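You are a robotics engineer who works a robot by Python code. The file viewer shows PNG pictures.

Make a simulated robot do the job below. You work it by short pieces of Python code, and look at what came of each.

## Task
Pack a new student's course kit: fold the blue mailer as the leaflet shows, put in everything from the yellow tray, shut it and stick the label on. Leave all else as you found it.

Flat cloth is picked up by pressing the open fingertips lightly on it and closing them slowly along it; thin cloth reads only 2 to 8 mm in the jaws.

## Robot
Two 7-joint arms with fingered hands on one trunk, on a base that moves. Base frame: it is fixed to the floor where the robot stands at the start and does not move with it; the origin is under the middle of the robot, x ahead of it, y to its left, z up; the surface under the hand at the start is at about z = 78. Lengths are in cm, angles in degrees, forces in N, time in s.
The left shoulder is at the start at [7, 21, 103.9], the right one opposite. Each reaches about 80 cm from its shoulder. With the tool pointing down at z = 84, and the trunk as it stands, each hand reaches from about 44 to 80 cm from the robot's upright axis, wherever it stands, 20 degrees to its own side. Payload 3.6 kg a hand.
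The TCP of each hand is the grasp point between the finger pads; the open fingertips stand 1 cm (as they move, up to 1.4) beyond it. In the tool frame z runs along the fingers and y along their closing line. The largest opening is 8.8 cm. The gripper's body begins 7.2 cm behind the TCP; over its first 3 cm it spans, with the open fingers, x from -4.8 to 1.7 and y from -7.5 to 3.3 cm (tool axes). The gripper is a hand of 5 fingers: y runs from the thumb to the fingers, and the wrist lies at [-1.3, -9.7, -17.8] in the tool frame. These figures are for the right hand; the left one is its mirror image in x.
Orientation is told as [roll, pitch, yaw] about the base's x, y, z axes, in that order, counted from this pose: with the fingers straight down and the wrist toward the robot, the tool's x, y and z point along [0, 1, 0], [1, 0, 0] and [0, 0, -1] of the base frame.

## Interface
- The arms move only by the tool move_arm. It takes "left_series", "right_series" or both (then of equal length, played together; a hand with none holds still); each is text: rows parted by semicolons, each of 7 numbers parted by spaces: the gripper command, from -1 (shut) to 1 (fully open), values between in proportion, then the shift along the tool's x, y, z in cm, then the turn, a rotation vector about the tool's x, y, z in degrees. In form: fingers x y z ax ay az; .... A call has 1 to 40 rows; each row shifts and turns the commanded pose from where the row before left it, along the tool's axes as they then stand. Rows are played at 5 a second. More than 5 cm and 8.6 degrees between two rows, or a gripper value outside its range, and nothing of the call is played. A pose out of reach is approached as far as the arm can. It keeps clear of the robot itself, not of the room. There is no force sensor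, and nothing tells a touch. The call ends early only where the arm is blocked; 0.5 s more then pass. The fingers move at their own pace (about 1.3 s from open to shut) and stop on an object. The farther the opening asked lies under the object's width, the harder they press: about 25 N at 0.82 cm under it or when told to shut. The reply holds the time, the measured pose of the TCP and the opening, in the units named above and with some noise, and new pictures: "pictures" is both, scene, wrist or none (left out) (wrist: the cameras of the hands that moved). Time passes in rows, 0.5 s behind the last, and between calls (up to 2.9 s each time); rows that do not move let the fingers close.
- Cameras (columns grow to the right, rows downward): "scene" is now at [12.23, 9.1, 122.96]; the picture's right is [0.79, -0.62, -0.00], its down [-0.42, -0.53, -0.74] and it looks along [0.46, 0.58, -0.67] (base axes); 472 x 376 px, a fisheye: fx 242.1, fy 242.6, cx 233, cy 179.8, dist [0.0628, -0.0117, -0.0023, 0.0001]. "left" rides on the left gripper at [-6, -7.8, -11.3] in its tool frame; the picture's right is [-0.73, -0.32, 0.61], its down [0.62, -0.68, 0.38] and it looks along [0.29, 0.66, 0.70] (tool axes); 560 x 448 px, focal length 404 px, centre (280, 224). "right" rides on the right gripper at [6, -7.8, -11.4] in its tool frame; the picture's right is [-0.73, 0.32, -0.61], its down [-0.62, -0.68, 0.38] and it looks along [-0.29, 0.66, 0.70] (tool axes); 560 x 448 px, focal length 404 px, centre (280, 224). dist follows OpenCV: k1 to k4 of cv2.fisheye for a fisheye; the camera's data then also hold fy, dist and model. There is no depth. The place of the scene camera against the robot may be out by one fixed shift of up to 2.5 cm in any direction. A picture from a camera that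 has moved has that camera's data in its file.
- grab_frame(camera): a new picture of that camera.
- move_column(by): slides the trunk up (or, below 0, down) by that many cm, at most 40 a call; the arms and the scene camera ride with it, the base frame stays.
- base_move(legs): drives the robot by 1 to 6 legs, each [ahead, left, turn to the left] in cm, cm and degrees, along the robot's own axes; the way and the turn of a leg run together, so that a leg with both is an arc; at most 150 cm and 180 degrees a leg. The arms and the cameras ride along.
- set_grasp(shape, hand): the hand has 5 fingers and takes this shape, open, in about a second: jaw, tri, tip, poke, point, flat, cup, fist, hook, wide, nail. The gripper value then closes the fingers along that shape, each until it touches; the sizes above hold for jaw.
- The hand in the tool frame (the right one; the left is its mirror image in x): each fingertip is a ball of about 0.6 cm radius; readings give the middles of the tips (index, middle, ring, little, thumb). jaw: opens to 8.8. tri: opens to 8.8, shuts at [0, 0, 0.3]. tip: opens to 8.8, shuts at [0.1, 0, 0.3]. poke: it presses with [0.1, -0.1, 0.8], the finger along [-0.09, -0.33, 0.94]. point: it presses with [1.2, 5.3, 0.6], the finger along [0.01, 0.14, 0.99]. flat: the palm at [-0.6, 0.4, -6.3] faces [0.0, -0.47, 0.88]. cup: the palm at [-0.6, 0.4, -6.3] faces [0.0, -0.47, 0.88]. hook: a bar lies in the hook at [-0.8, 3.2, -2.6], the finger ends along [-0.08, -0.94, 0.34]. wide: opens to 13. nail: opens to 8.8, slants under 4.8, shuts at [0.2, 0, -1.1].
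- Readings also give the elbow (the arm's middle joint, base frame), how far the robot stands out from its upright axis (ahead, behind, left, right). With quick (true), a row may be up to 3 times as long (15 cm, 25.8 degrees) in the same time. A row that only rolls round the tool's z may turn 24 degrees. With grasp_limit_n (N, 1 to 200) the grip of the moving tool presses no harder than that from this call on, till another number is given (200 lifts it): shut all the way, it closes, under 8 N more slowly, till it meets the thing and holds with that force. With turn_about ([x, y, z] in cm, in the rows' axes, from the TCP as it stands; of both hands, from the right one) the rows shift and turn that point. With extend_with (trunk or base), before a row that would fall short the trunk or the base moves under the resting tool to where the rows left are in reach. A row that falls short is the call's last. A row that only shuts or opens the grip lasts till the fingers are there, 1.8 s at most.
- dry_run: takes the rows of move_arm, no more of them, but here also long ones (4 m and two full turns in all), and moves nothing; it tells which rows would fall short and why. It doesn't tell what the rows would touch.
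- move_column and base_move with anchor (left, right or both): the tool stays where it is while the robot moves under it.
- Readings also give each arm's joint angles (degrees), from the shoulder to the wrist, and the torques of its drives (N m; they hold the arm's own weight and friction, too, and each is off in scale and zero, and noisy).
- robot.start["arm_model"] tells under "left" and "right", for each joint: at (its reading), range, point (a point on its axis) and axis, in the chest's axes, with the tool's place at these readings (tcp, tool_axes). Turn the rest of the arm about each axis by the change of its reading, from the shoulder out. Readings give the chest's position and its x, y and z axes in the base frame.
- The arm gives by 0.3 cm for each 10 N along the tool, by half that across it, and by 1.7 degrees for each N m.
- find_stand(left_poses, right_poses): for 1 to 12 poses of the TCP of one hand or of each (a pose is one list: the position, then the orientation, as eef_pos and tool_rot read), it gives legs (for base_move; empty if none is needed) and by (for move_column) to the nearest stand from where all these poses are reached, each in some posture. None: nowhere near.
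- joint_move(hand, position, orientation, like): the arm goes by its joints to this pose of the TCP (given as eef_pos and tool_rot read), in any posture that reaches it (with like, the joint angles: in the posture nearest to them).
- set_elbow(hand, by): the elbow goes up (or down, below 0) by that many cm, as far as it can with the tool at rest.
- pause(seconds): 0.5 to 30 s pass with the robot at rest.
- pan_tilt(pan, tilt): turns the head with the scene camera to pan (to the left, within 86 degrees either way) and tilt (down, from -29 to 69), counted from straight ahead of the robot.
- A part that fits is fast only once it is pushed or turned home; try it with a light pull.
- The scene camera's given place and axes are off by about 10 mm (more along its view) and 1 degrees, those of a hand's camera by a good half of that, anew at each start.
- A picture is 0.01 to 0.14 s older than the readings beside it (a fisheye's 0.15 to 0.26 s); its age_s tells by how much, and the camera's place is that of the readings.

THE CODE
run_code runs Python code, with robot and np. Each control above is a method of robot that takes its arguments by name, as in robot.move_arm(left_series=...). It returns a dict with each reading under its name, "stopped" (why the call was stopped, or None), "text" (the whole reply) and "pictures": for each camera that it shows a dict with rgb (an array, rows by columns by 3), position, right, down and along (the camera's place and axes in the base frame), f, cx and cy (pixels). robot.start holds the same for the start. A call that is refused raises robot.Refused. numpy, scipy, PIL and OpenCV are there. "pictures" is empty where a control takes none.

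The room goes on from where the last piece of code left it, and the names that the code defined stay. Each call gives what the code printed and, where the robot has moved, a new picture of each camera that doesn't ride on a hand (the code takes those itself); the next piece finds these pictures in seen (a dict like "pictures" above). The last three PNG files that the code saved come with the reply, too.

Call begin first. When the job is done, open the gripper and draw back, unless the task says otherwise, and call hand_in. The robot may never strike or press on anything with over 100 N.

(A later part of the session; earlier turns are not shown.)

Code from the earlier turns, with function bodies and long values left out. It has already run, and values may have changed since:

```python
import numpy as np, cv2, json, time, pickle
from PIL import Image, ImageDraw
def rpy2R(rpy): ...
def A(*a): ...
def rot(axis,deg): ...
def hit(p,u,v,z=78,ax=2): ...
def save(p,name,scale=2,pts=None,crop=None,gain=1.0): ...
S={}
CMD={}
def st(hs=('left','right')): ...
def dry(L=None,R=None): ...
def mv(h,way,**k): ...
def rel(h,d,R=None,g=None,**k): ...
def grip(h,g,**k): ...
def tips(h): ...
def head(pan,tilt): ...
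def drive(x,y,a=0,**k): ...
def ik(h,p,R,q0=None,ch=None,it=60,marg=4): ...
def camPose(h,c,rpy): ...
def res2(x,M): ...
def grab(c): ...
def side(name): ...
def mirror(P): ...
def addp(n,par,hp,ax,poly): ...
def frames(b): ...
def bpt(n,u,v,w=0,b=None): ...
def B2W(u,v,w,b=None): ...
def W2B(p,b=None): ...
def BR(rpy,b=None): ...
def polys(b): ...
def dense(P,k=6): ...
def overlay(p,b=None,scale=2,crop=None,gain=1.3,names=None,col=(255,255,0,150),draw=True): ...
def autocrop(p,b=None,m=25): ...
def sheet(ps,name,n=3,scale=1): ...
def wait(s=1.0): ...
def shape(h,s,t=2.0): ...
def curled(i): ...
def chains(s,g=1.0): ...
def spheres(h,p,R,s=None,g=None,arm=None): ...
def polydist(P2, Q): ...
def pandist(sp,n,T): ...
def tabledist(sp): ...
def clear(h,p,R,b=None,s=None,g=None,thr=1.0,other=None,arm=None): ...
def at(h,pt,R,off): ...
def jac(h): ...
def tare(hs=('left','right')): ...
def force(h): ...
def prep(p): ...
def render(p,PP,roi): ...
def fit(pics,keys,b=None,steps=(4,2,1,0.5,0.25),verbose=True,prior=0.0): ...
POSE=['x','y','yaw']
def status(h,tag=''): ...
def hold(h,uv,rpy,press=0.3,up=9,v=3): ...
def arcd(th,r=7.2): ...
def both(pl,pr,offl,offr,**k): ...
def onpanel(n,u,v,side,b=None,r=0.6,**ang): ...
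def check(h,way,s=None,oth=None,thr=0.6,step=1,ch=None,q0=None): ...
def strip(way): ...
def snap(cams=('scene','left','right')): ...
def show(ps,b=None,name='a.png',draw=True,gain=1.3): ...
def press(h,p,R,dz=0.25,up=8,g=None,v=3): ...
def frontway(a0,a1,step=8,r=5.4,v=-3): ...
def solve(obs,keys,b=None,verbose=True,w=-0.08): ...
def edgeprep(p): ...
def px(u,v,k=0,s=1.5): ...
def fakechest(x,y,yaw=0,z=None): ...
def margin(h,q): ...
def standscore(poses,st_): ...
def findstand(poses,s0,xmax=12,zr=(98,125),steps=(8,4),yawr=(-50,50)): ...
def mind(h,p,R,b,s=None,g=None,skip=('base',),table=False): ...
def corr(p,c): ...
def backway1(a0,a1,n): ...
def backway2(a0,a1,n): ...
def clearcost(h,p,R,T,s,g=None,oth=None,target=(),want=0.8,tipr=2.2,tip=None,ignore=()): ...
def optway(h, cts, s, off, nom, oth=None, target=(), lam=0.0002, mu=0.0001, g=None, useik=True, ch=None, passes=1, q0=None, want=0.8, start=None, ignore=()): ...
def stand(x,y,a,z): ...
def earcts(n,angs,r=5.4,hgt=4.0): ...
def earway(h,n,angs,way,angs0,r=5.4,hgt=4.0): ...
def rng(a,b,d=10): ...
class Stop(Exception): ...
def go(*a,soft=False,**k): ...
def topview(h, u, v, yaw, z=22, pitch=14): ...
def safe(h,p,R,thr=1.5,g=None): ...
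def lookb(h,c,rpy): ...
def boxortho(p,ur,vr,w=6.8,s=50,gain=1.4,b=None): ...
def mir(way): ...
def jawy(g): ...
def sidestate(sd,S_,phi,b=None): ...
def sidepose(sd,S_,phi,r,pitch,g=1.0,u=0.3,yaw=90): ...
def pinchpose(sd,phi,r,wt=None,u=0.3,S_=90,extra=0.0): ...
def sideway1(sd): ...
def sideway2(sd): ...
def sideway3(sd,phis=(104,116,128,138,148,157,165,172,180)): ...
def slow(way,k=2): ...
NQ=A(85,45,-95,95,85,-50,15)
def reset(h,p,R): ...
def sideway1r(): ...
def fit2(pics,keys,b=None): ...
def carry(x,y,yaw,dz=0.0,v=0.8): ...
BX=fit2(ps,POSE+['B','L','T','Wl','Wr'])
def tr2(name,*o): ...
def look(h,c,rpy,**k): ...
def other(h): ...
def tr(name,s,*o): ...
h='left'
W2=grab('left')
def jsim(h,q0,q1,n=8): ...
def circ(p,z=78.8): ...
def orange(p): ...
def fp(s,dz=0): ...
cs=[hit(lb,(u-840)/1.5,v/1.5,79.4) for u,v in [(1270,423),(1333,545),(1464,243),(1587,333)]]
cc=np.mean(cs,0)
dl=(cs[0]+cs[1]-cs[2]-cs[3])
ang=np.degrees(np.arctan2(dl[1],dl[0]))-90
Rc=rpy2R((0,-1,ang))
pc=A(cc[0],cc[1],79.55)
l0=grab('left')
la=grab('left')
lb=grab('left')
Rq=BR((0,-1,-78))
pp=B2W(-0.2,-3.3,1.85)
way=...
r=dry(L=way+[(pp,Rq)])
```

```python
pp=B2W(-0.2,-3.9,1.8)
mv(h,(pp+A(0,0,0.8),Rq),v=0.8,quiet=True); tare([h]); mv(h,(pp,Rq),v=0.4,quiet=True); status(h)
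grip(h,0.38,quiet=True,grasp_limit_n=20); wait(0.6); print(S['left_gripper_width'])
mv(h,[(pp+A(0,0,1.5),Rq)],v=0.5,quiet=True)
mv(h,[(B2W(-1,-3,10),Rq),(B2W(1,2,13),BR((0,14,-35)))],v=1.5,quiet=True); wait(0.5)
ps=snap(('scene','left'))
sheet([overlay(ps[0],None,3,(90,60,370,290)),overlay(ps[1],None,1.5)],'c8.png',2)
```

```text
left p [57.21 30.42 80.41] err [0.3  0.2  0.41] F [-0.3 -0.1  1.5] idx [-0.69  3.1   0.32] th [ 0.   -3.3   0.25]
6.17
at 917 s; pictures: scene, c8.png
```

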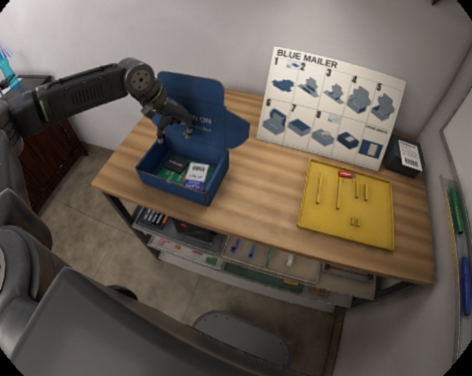

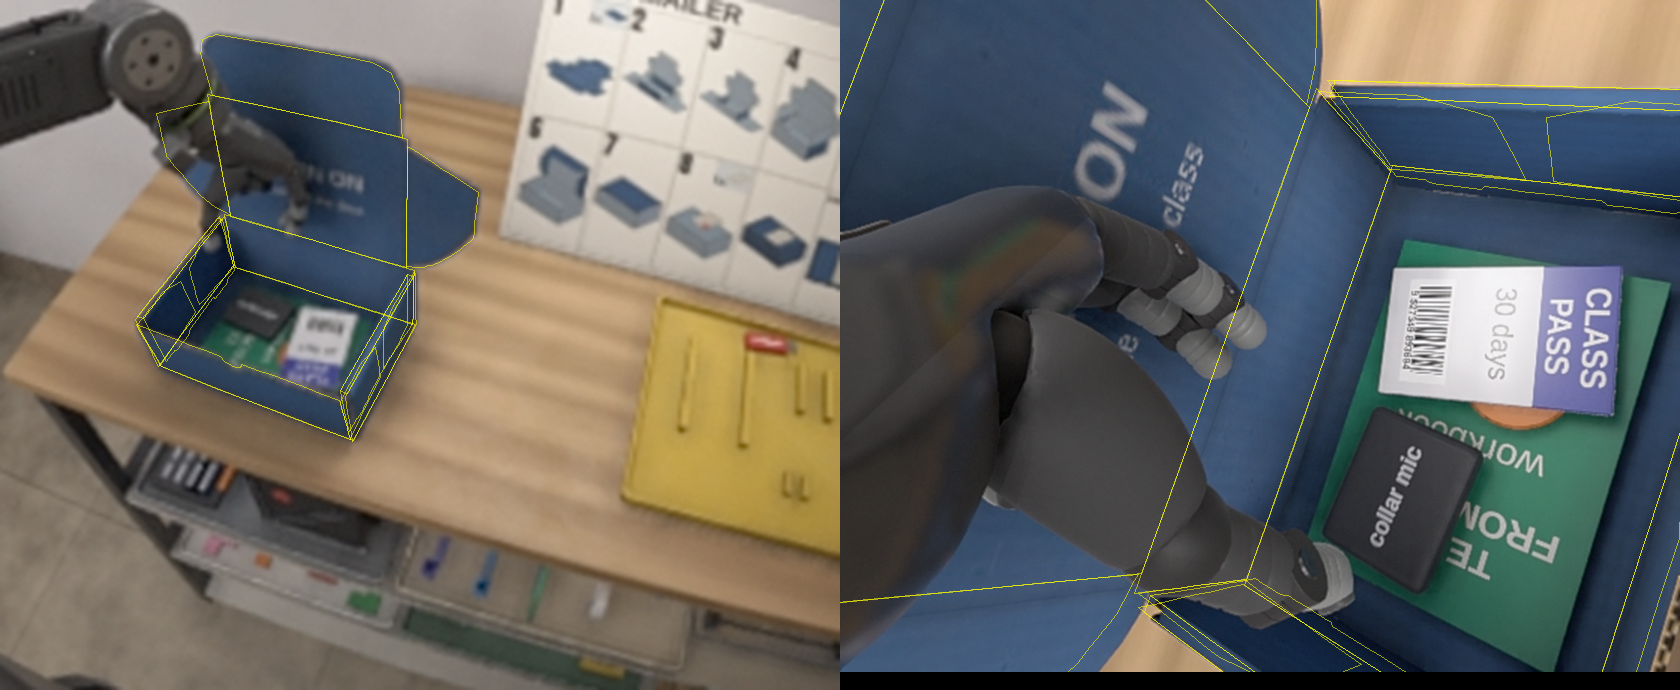

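```python
mv(h,[(A(54,20,91),rpy2R((0,0,-30))),(A(60,0,88),rpy2R((0,0,-20)))],quiet=True)
shape(h,'tip',t=0.5)
for rl in (-10,-15,-20):
    Ru=rpy2R((rl,0,9.5)); q,ep,er,_=ik(h,A(72,-12.3,79.4),Ru); print(rl,q.round(),ep,er)
Ru=rpy2R((-15,0,9.5))
r=dry(L=[(A(71.5,-12.3,82.5),Ru),(A(72,-12.3,79.4),Ru)])
if 'every row' in r['text']:
    mv(h,(A(71.5,-12.3,82.5),Ru,-0.4)); wait(1.0); D1=grab('left'); print(S['left_gripper_width'],np.array(S['left_fingertips'])[[0,4]])
    save(D1,'d1.png',2,gain=1.2,pts=[A(73.05,-9.6,79.25),A(73.77,-13.9,79.25),A(71.4,-9.95,79.25),A(72.1,-14.2,79.25)]+list(tips(h)[[0,4]]))
```

```text
-10 [ 66. -19. -90.  18.  40. -46.  77.] 0.291187307615397 0.5638870911595733
-15 [ 64. -14. -81.  26.  31. -46.  79.] 1.9131948672901813e-14 1.259181513277049e-14
-20 [ 62.  -9. -80.  34.  29. -44.  84.] 3.197442310920451e-14 4.420060647215332e-14
every row is in reach
left fingertips at the last pose, as now bent (base frame): [[75.9, 16.8, 79.3], [70.5, 15.8, 83.0], [69.5, 16.9, 83.5], [68.9, 17.7, 83.7], [67.4, 11.8, 79.4]]
left p [ 71.63 -12.16  82.43] rpy [-14.6   0.2   9.3] w 2.46  err [ 0.13  0.14 -0.07] 0.5deg q [ 68  -8 -89  41  38 -53  86] elb [ 43.  14. 107.]
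2.56 [[-0.01  1.93  0.3 ]
 [-0.08 -1.99  0.15]]
at 925 s; pictures: scene, d1.png
```

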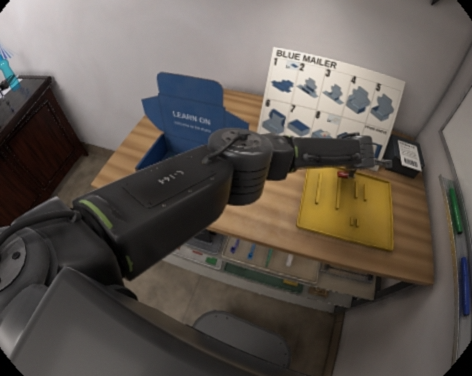

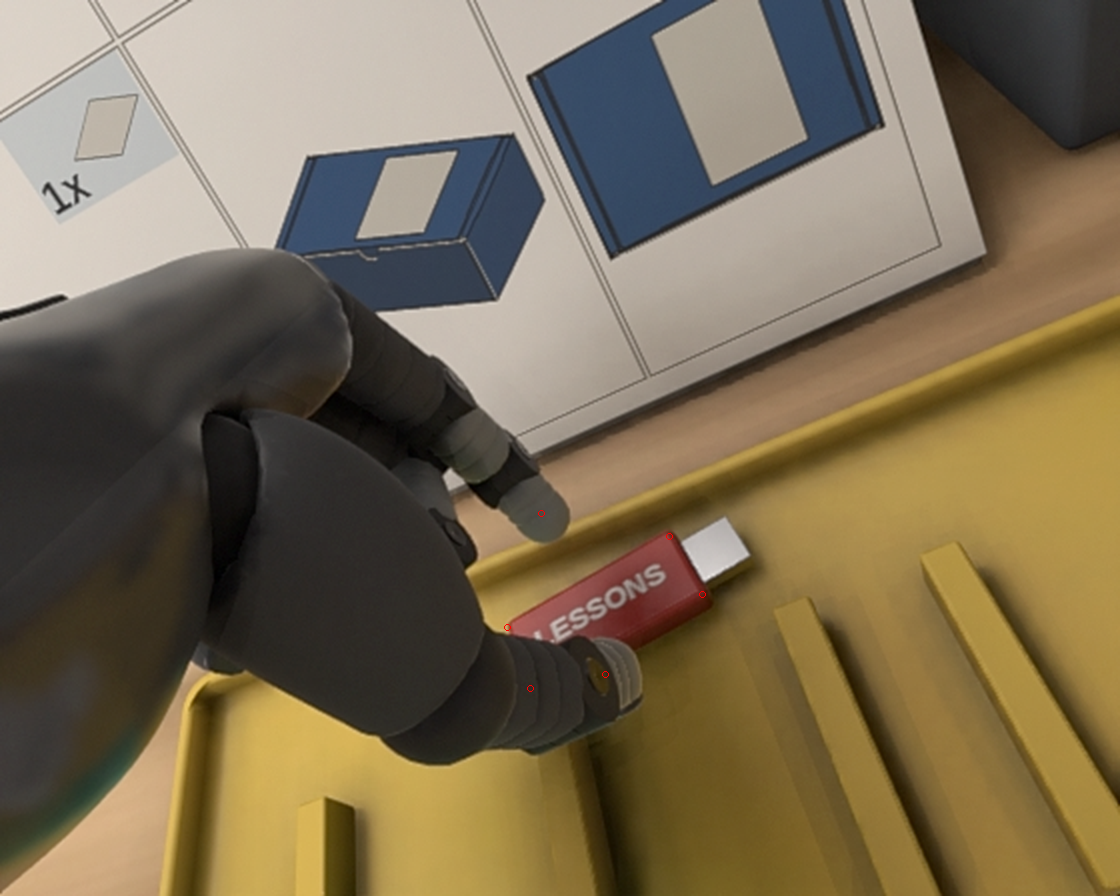

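```python
print([hit(D1,u/2,v/2,79.4) for u,v in [(620,508),(760,452)]],[hit(D1,u/2,v/2,78.5) for u,v in [(640,535),(770,485)]],[hit(D1,u/2,v/2,79.25) for u,v in [(510,626),(590,579),(670,533),(703,585)]])
offI=np.array(S['left_fingertips'])[0]*0.5+A(0,1.93,0.28)*0.5
def ip(x,y,z): return (A(x,y,z)-Ru@offI,Ru)
mv(h,[ip(73.7,-11.9,81.0),ip(73.7,-11.9,80.2)],v=0.6,quiet=True); tare([h])
for z in (79.8,79.5,79.25):
    mv(h,ip(73.7,-11.9,z),v=0.2,quiet=True); status(h); print(tips(h)[[0,4]].ravel())
D2=grab('left'); save(D2,'d2.png',2,gain=1.2)
```

```text
[array([ 74.92, -12.98,  79.4 ]), array([ 74.91, -16.49,  79.4 ])] [array([ 74.59, -13.09,  78.5 ]), array([ 74.56, -16.41,  78.5 ])] [array([73.06, -9.66, 79.25]), array([ 73.47, -11.82,  79.25]), array([ 73.85, -13.93,  79.25]), array([ 72.32, -14.28,  79.25])]
 left p [ 71.99 -12.15  80.28] err [ 0.2  -0.01  0.2 ] F [-1.6  1.9  1.8] idx [-0.01  1.93  0.3 ] th [-0.08 -1.99  0.15]
[ 73.9  -11.92  79.99  70.04 -12.6   80.16]
 left p [ 71.84 -12.17  79.75] err [ 0.06 -0.03 -0.03] F [-0.3  0.4  0.3] idx [-0.01  1.93  0.3 ] th [-0.08 -1.99  0.15]
[ 73.76 -11.94  79.46  69.9  -12.62  79.63]
 left p [ 71.89 -12.11  79.58] err [0.1  0.03 0.05] F [-1.5  1.8  1.5] idx [-0.01  1.93  0.3 ] th [-0.08 -1.99  0.15]
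[ 73.8  -11.87  79.3   69.94 -12.55  79.45]
at 929 s; pictures: scene, d2.png
```

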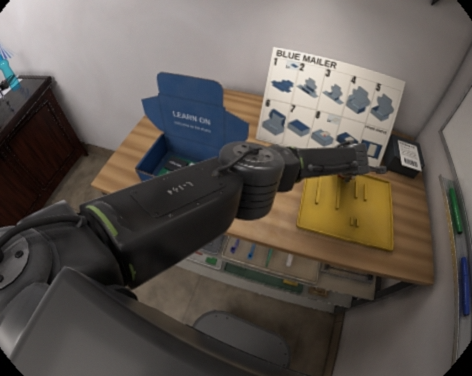

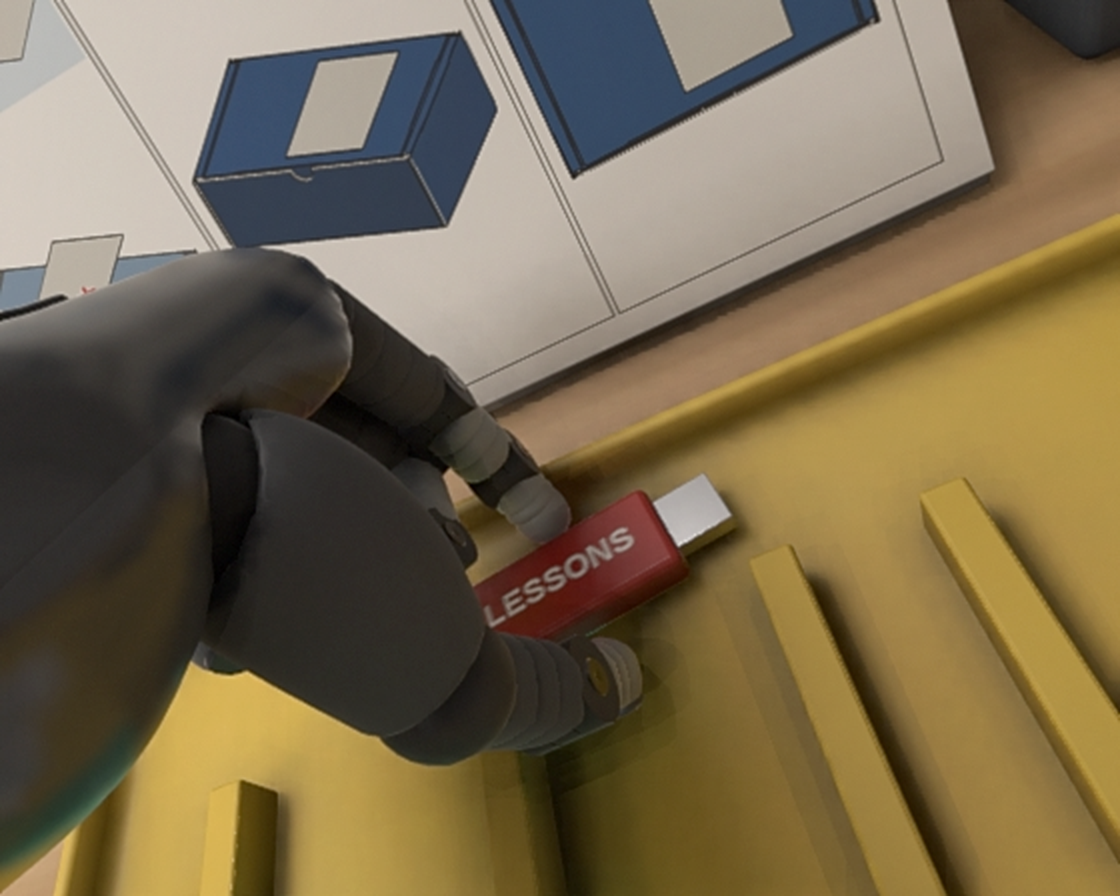

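```python
Ru=rot([0,0,1],9.5)@rot([0,1,0],-2)@rpy2R((-15,0,0))
mv(h,ip(73.7,-11.9,79.15),v=0.2,quiet=True); status(h); print(tips(h)[[0,4]].ravel())
mv(h,[(CMD[h][0]+A(0.35,0.05,0),Ru,-0.58)],v=0.1,quiet=True,grasp_limit_n=8)
grip(h,-1,quiet=True); wait(0.8); print(S['left_gripper_width'],tips(h)[[0,4]].ravel())
la=grab('left')
rel(h,(-0.2,0,2),v=0.4,quiet=True); wait(0.8); print(S['left_gripper_width']); status(h)
lb=grab('left')
sheet([overlay(p,None,1.5,draw=False) for p in (la,lb)],'d3.png',2)
```

```text
left p [ 71.79 -12.16  79.6 ] err [ 0.02 -0.01  0.24] F [-1.6  1.1  3.6] idx [-0.01  1.93  0.3 ] th [-0.08 -1.99  0.15]
[ 73.72 -11.92  79.37  69.85 -12.6   79.42]
1.91 [ 73.48 -12.1   79.27  70.78 -12.41  79.26]
1.93
 left p [ 71.98 -12.07  81.21] err [ 0.05  0.03 -0.15] F [ 0.1  0.4 -1.1] idx [-0.11  1.3   0.31] th [ 0.03 -1.49  0.21]
at 936 s; pictures: scene, d3.png
```

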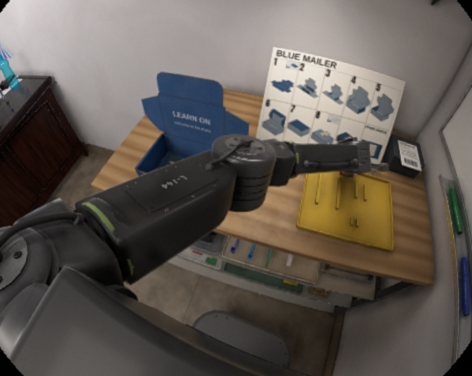

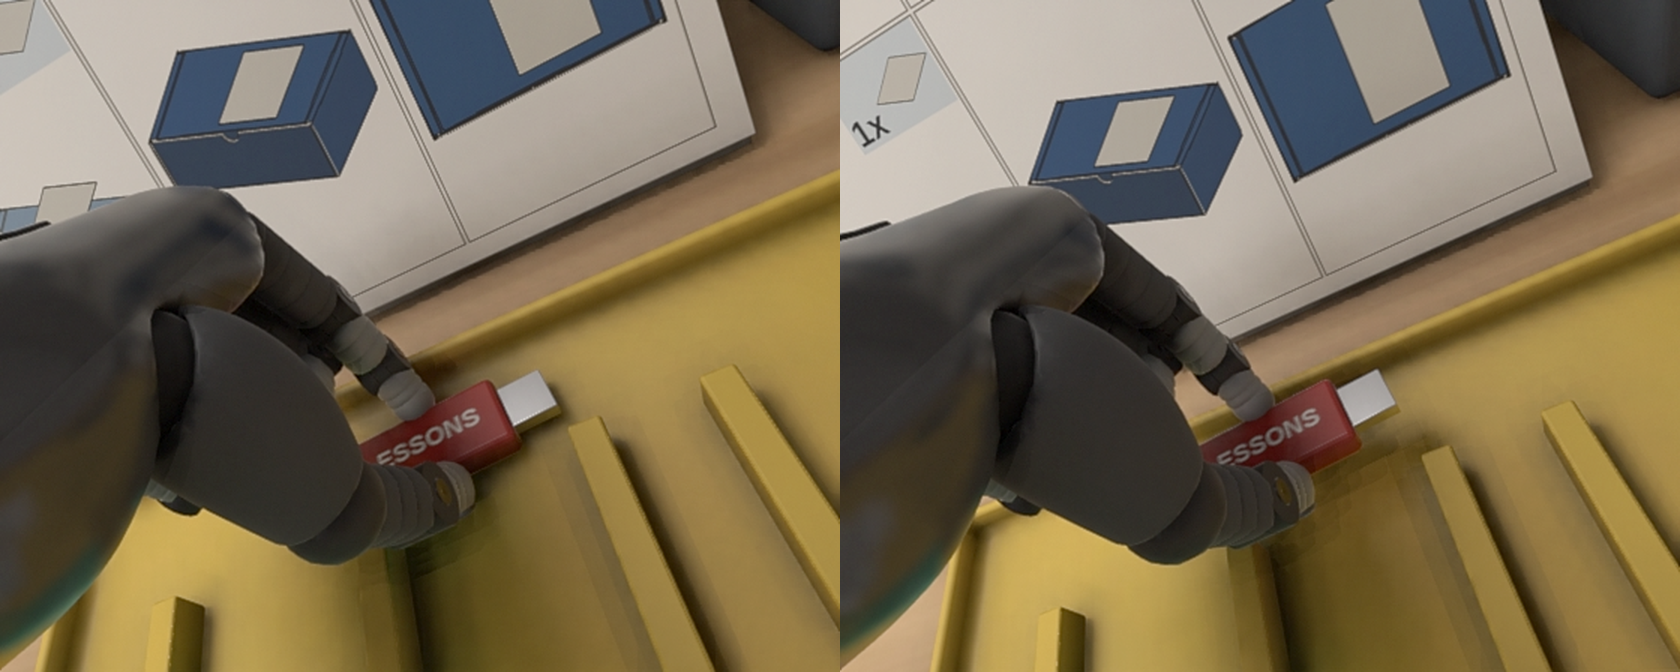

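```python
Rq=rot([0,0,1],BX['yaw']-9.5-8)@Ru; pp=B2W(-3.3,2.4,1.85)
print(clear(h,pp,Rq,None,'tip',-0.4,1.5),clear(h,pp+A(0,0,4),Rq,None,'tip',-0.4,1.5))
way=[(A(66,-8,83),Ru),(A(56,10,84),rot([0,0,1],-15)@Ru),(A(54.5,14,88),Rq),(B2W(-2.8,2,9.5),Rq),(pp+A(0,0,1.5),Rq)]
r=dry(L=way+[(pp,Rq)])
if 'every row' in r['text']:
    mv(h,way,v=1.5,w=4); print(S['left_gripper_width'])
    ps=snap(('scene','left'))
    sheet([overlay(ps[0],None,3,(90,60,370,290)),overlay(ps[1],None,1.5)],'d4.png',2)
```

```text
{'base': 'thumb 1.0', 'F': 'thumb 0.8', 'Pl': 'palm 1.4', 'Il': 'palm 1.3', 'table': 'thumb 1.2'} {}
every row is in reach
left fingertips at the last pose, as now bent (base frame): [[38.8, 53.8, 80.1], [36.8, 55.6, 84.8], [36.4, 57.1, 85.1], [36.1, 58.1, 85.2], [36.0, 53.5, 80.0]]
left p [54.34 36.7  81.85] rpy [-14.9  -2.  -11.1] w 1.77  err [0.18 0.02 0.3 ] 0.1deg q [  68   86 -104  105   79  -14   21] elb [ 23.  53. 116.]
1.77
at 946 s; pictures: scene, d4.png
```

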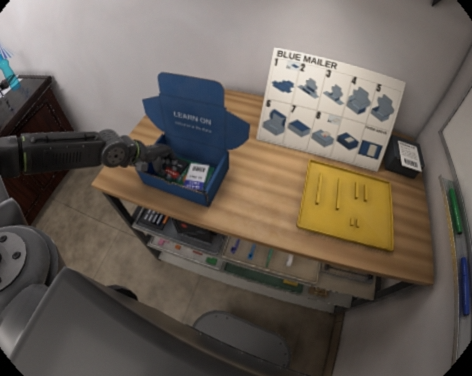

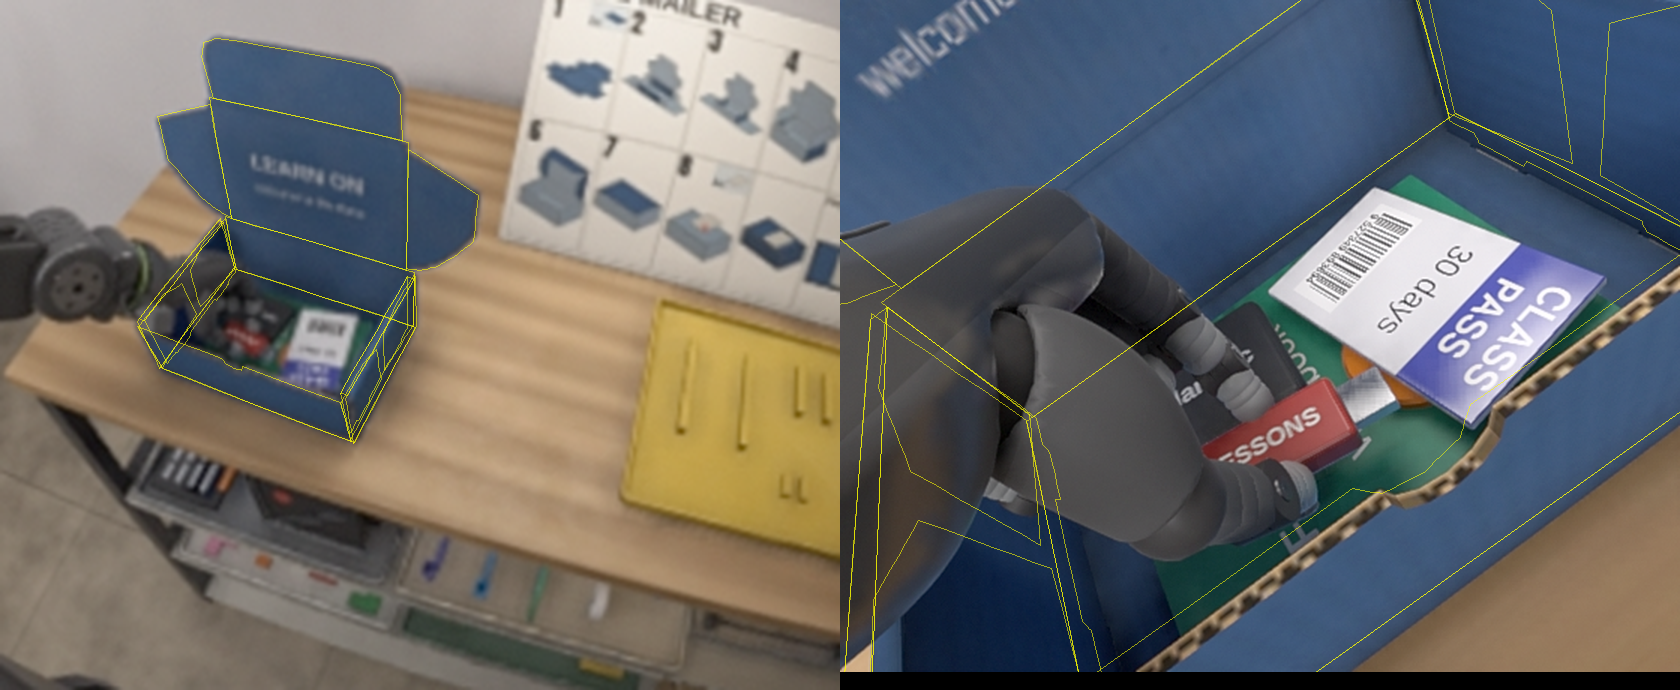

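```python
pp=B2W(-3.5,2.6,1.7)
tare([h]); mv(h,(pp,Rq),v=0.4,quiet=True); status(h)
grip(h,-0.42,quiet=True,grasp_limit_n=20); wait(0.6); print(S['left_gripper_width'])
mv(h,[(pp+A(0,0,1.5),Rq)],v=0.5,quiet=True)
mv(h,[(B2W(-2.5,2,10),Rq),(B2W(1,4,14),BR((0,14,-25)))],v=1.5,quiet=True); wait(0.5)
ps=snap(('scene','left'))
sheet([overlay(ps[0],None,3,(90,60,370,290)),overlay(ps[1],None,1.5)],'d5.png',2)
boxortho(ps[1],(-9,9),(-12,12),w=0.9,s=40).save('d6.png')
```

```text
left p [53.99 37.02 80.18] err [0.02 0.13 0.28] F [-0.2 -0.3 -0.1] idx [0.07 1.28 0.28] th [-0.11 -1.47  0.29]
2.49
at 954 s; pictures: scene, d5.png, d6.png
```

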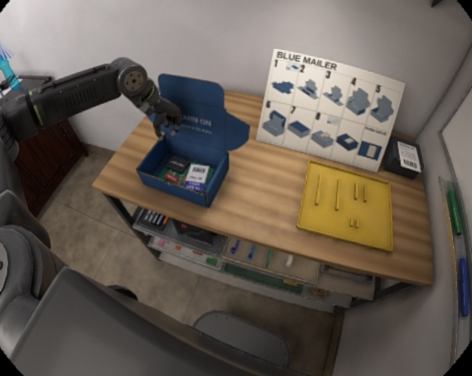

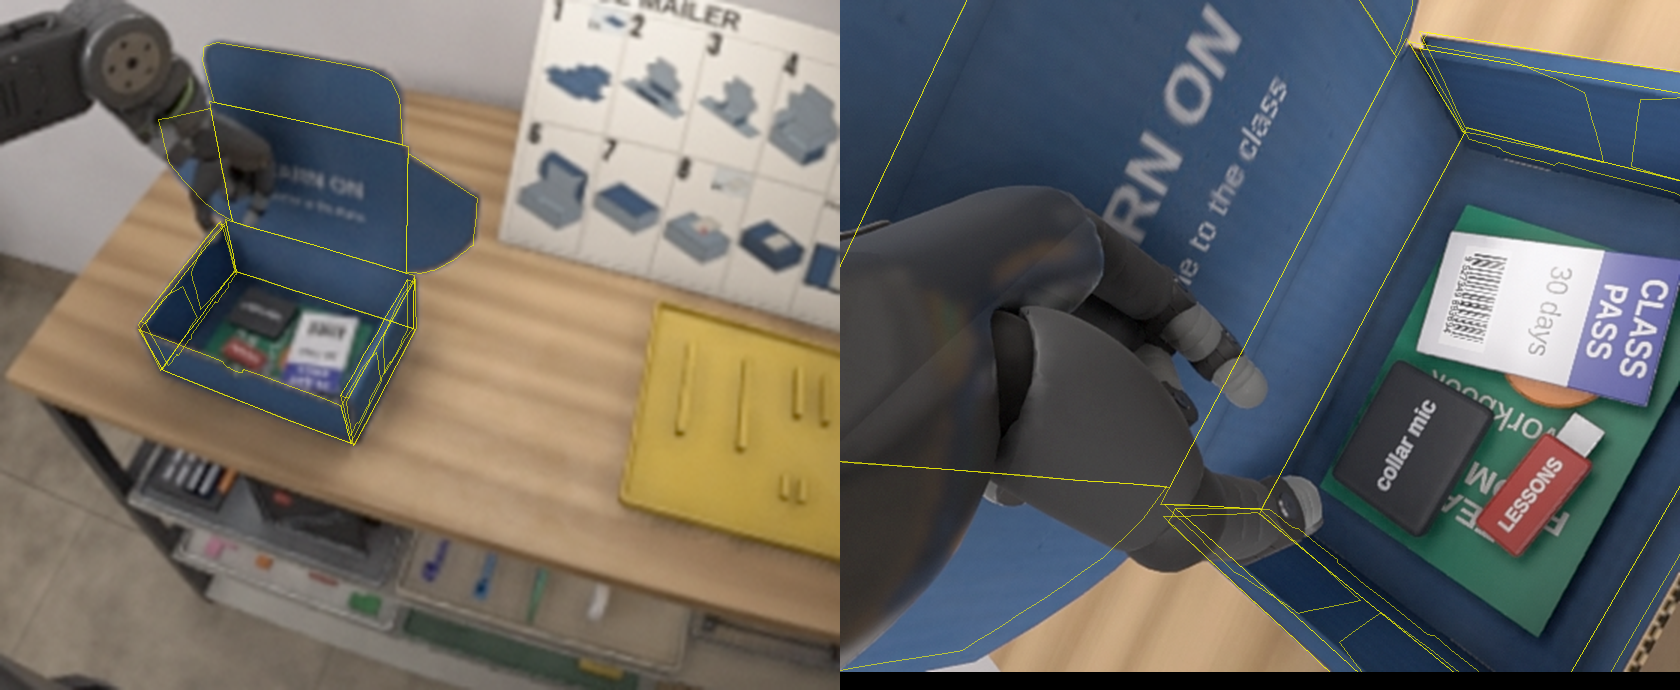

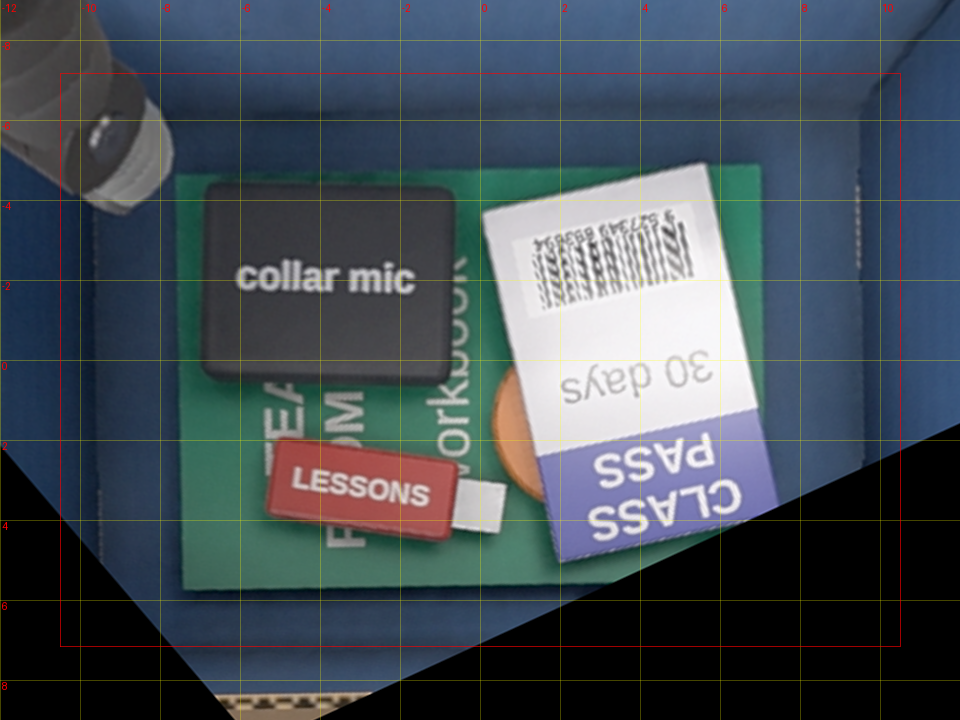

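```python
mv(h,[(A(54,20,92),rpy2R((0,0,-20)))],quiet=True)
shape(h,'fist',t=0)
def lk(c,rpy):
    p,R=camPose(h,A(*c),rpy)[:2]; print('tcp',p.round(1)); mv(h,(p,R),quiet=True); wait(0.5); return grab('left')
LF1=lk((57,-6,95),(0,-22,-14))
LF2=lk((57,12,95),(0,-22,-14))
save(LF1,'lf1.png',2,gain=1.1); save(LF2,'lf2.png',2,gain=1.1)
```

```text
tcp [69.6 -3.  87.4]
tcp [69.6 15.  87.4]
at 964 s; pictures: scene, lf1.png, lf2.png
```

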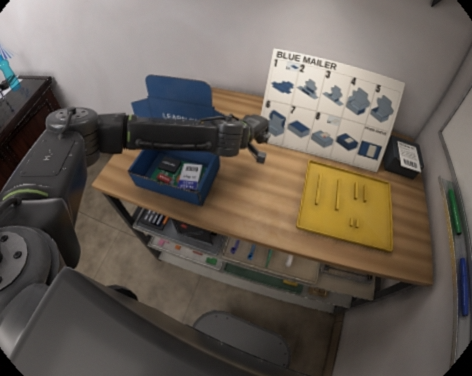

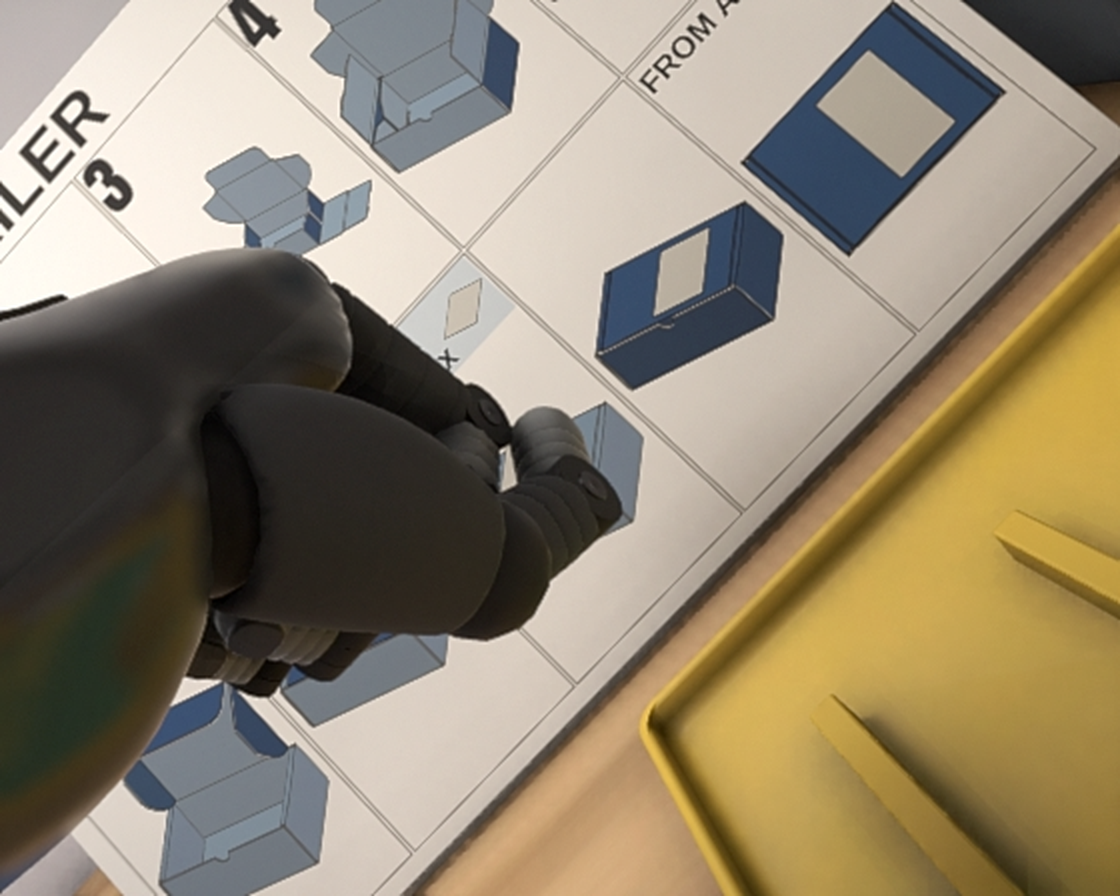

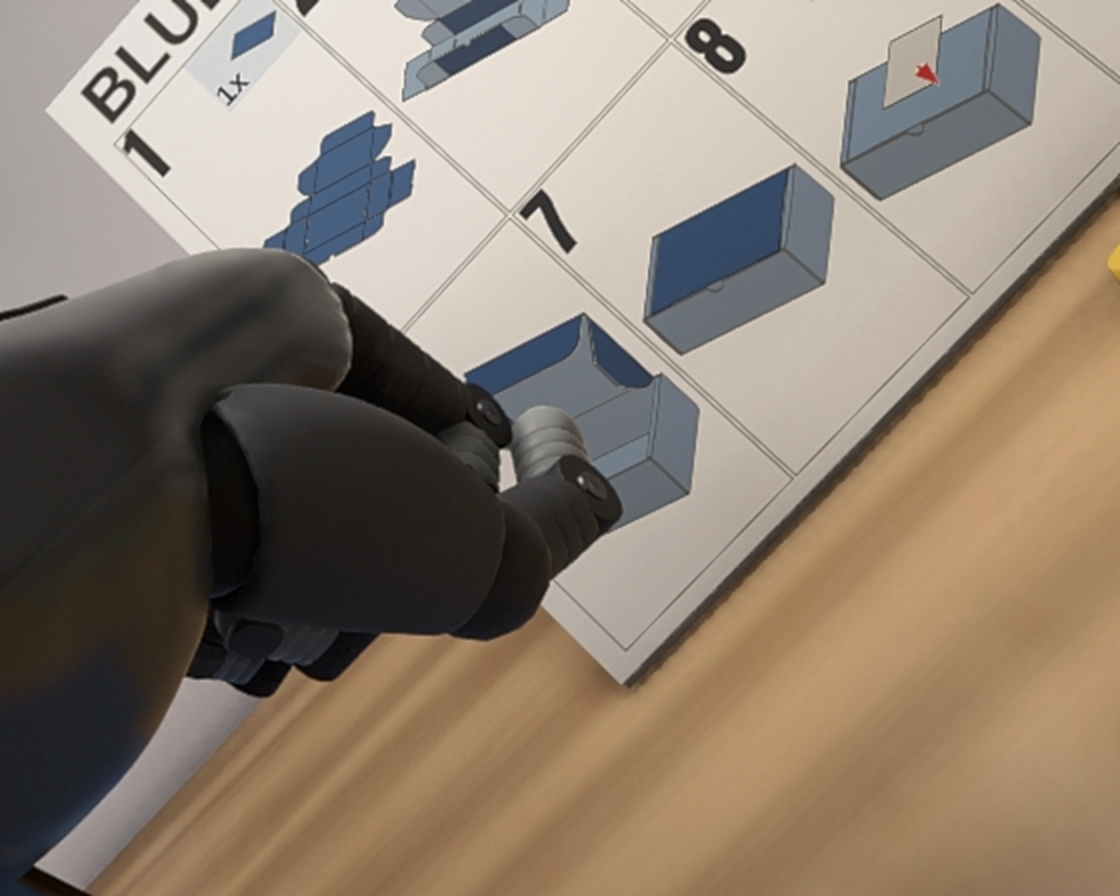

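```python
s0=grab('scene')
rel(h,(0,-12,0),v=1,quiet=True); mv(h,(A(58,0,92),rpy2R((0,0,-14))),quiet=True); wait(0.5)
s1=grab('scene')
b=dict(BX); b['y']+=2; b['L']-=5
b=fit([s1],POSE+['B','L','T','Wl','Wr'],b,steps=(8,4,2,1,0.5))
sheet([overlay(s0,None,3,(70,50,350,280)),overlay(s1,b,3,(70,50,350,280))],'e1.png',2)
```

```text
fit 5452 {'x': 56.7, 'y': 36.36, 'yaw': 1.7, 'z': 78.2, 'F': 86.0, 'B': 89.5, 'L': 21.2, 'T': 7.4, 'Fl': 90.5, 'Bl': 89.0, 'Wl': -59.9, 'Sl': 90.0, 'Pl': 90.0, 'Il': 90.0, 'Fr': 90.0, 'Br': 91.0, 'Wr': -16.2, 'Sr': 90.0, 'Pr': 90.0, 'Ir': 90.0}
at 969 s; pictures: scene, e1.png
```

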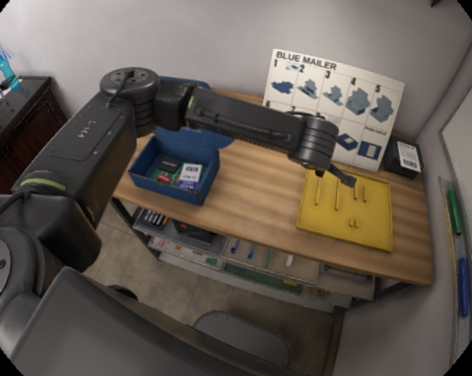

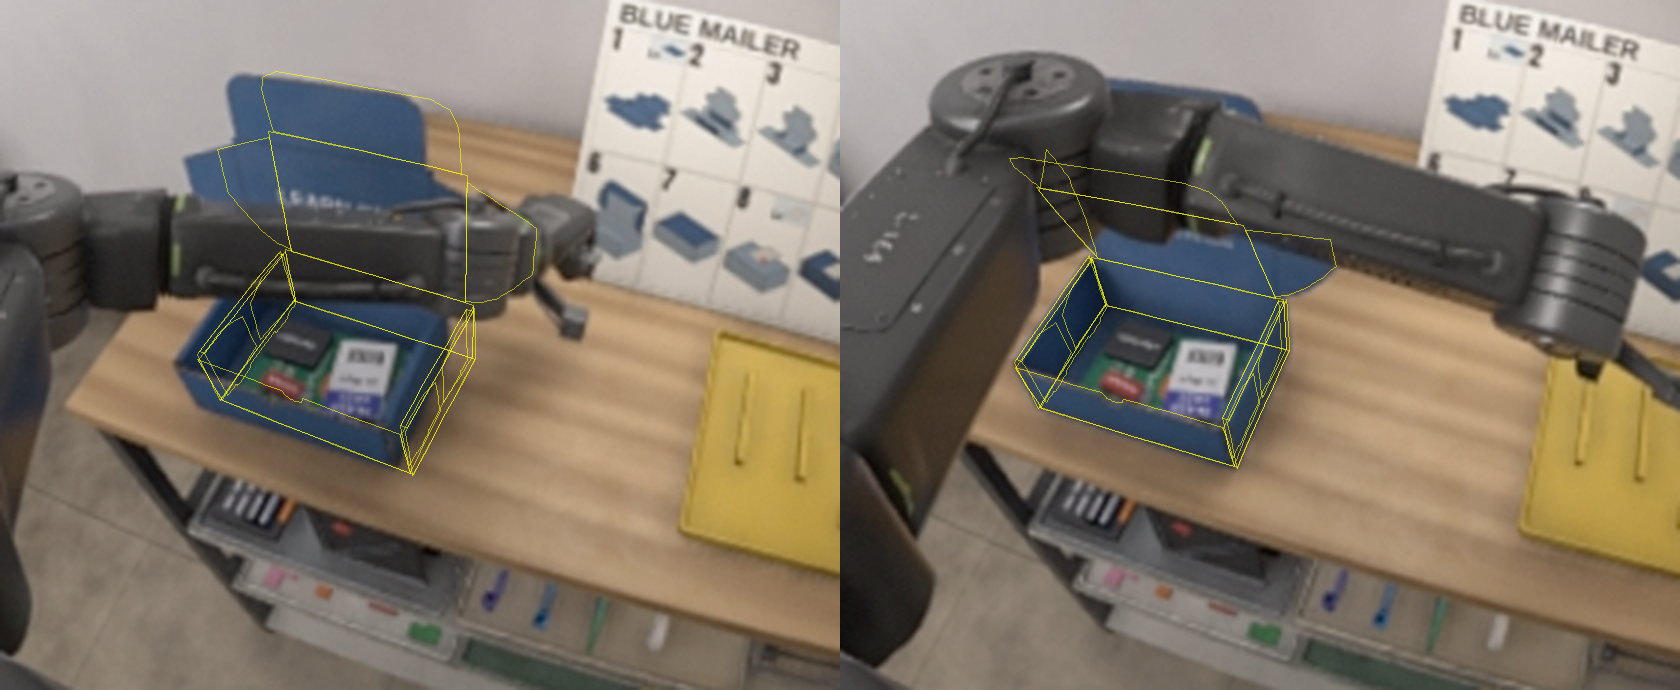

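```python
BX.update(x=b['x'],y=b['y'],yaw=b['yaw'])
def rect(p,corners,name=None):
    src=np.array(corners,np.float32)/2-0.5; s=40; W_,H_=21.9*s,14.6*s; m=60
    dst=np.array([[m,m],[m+W_,m],[m+W_,m+H_],[m,m+H_]],np.float32)
    H=cv2.getPerspectiveTransform(src,dst); out=cv2.warpPerspective(p['rgb'],H,(int(W_+2*m),int(H_+2*m)),flags=cv2.INTER_CUBIC)
    f=out.astype(float); msk=((f[...,0]>0.85*f[...,2])&(f.mean(2)>110)).astype(np.uint8); msk[:m+20]=0; msk[-m-20:]=0; msk[:,:m+40]=0; msk[:,-m-40:]=0
    c,_=cv2.findContours(msk,cv2.RETR_EXTERNAL,cv2.CHAIN_APPROX_NONE); c=max(c,key=cv2.contourArea); (cx,cy),(w,h_),a=cv2.minAreaRect(c)
    print('centre right %.2f down %.2f size %.2f %.2f ang %.1f'%((cx-m-W_/2)/s,(cy-m-H_/2)/s,w/s,h_/s,a))
    return Image.fromarray(out)
i1=rect(LF1,[(741,163),(894,1),(1006,94),(849,256)])
i2=rect(W2,[(356,268),(493,109),(593,208),(459,356)])
sheet([i1,i2],'lf3.png',2)
save(LF2,'lf4.png',6,crop=(400,0,540,110),gain=1.0)
```

```text
centre right 2.03 down -0.10 size 11.43 7.53 ang 89.6
centre right 2.07 down 0.07 size 7.52 11.69 ang 0.3
at 969 s; pictures: lf3.png, lf4.png
```

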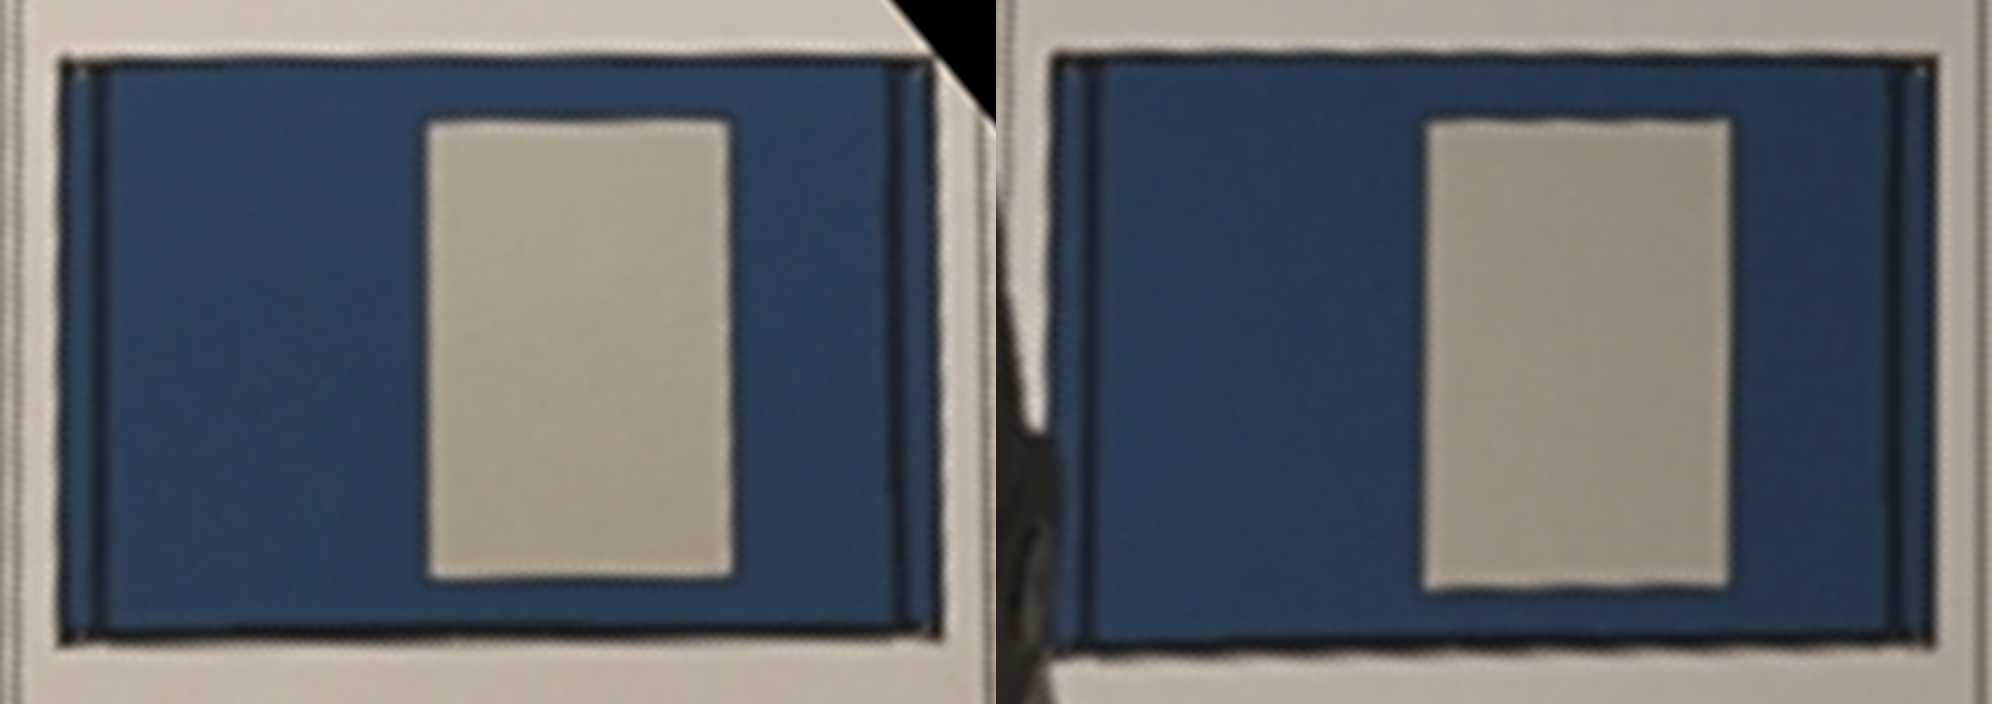

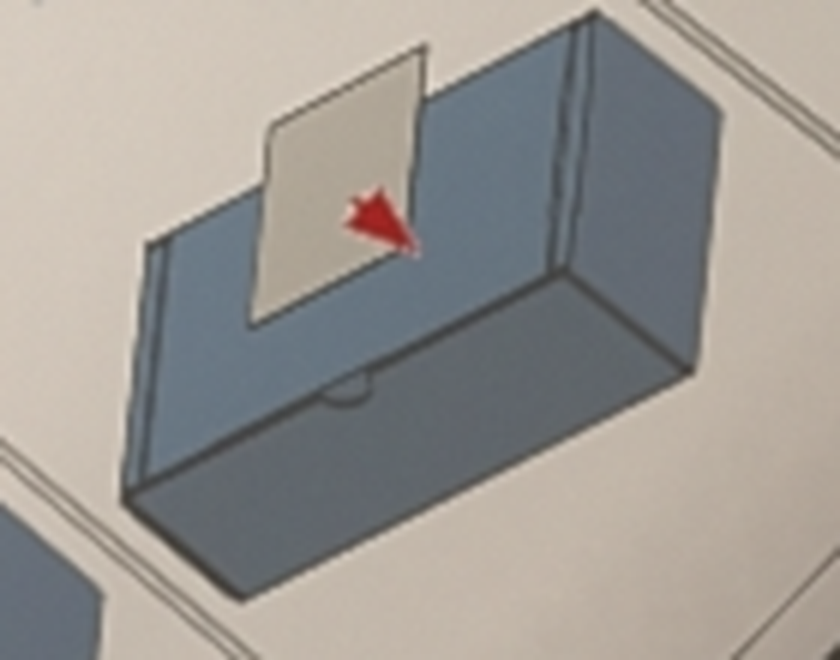

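```python
LABEL_V=-2.05
print(NQ)
mv(h,(A(50,8,96),rpy2R((0,-10,-30))),quiet=True)
drive(-18,26,0); st()
reset('right',A(32,6,98),rpy2R((0,-15,20)))
s1=head(0,50); save(s1,'e2.png',2)
```

```text
[ 85.  45. -95.  95.  85. -50.  15.]
base [-17.37  25.91  -0.1 ] None
left p [24.94 34.88 96.21] rpy [  0.  -10.1 -24.6] w 8.04  err [0. 0. 0.] 0.0deg q [  86   53 -102  140   31  -65   77] elb [ 10.  70. 117.]
right p [-12.86  -1.86  55.36] rpy [-8.  29.3  4.9] w 0.83  err [0. 0. 0.] 0.0deg q [-51  12  -1  98   0 -39   1] elb [-32.  -1.  98.]
(array([ 72.28,  70.29, -83.13, 128.62,  38.76, -48.85,  55.39]), np.float64(1.0658141036401503e-14), np.float64(3.850250559474952e-14))
right p [31.98  6.09 98.01] rpy [  0.1 -15.1  20. ] w 0.83  err [0. 0. 0.] 0.0deg q [ 68  71 -78 130  39 -50  55] elb [  1. -24. 115.]
at 979 s; pictures: scene, e2.png
```

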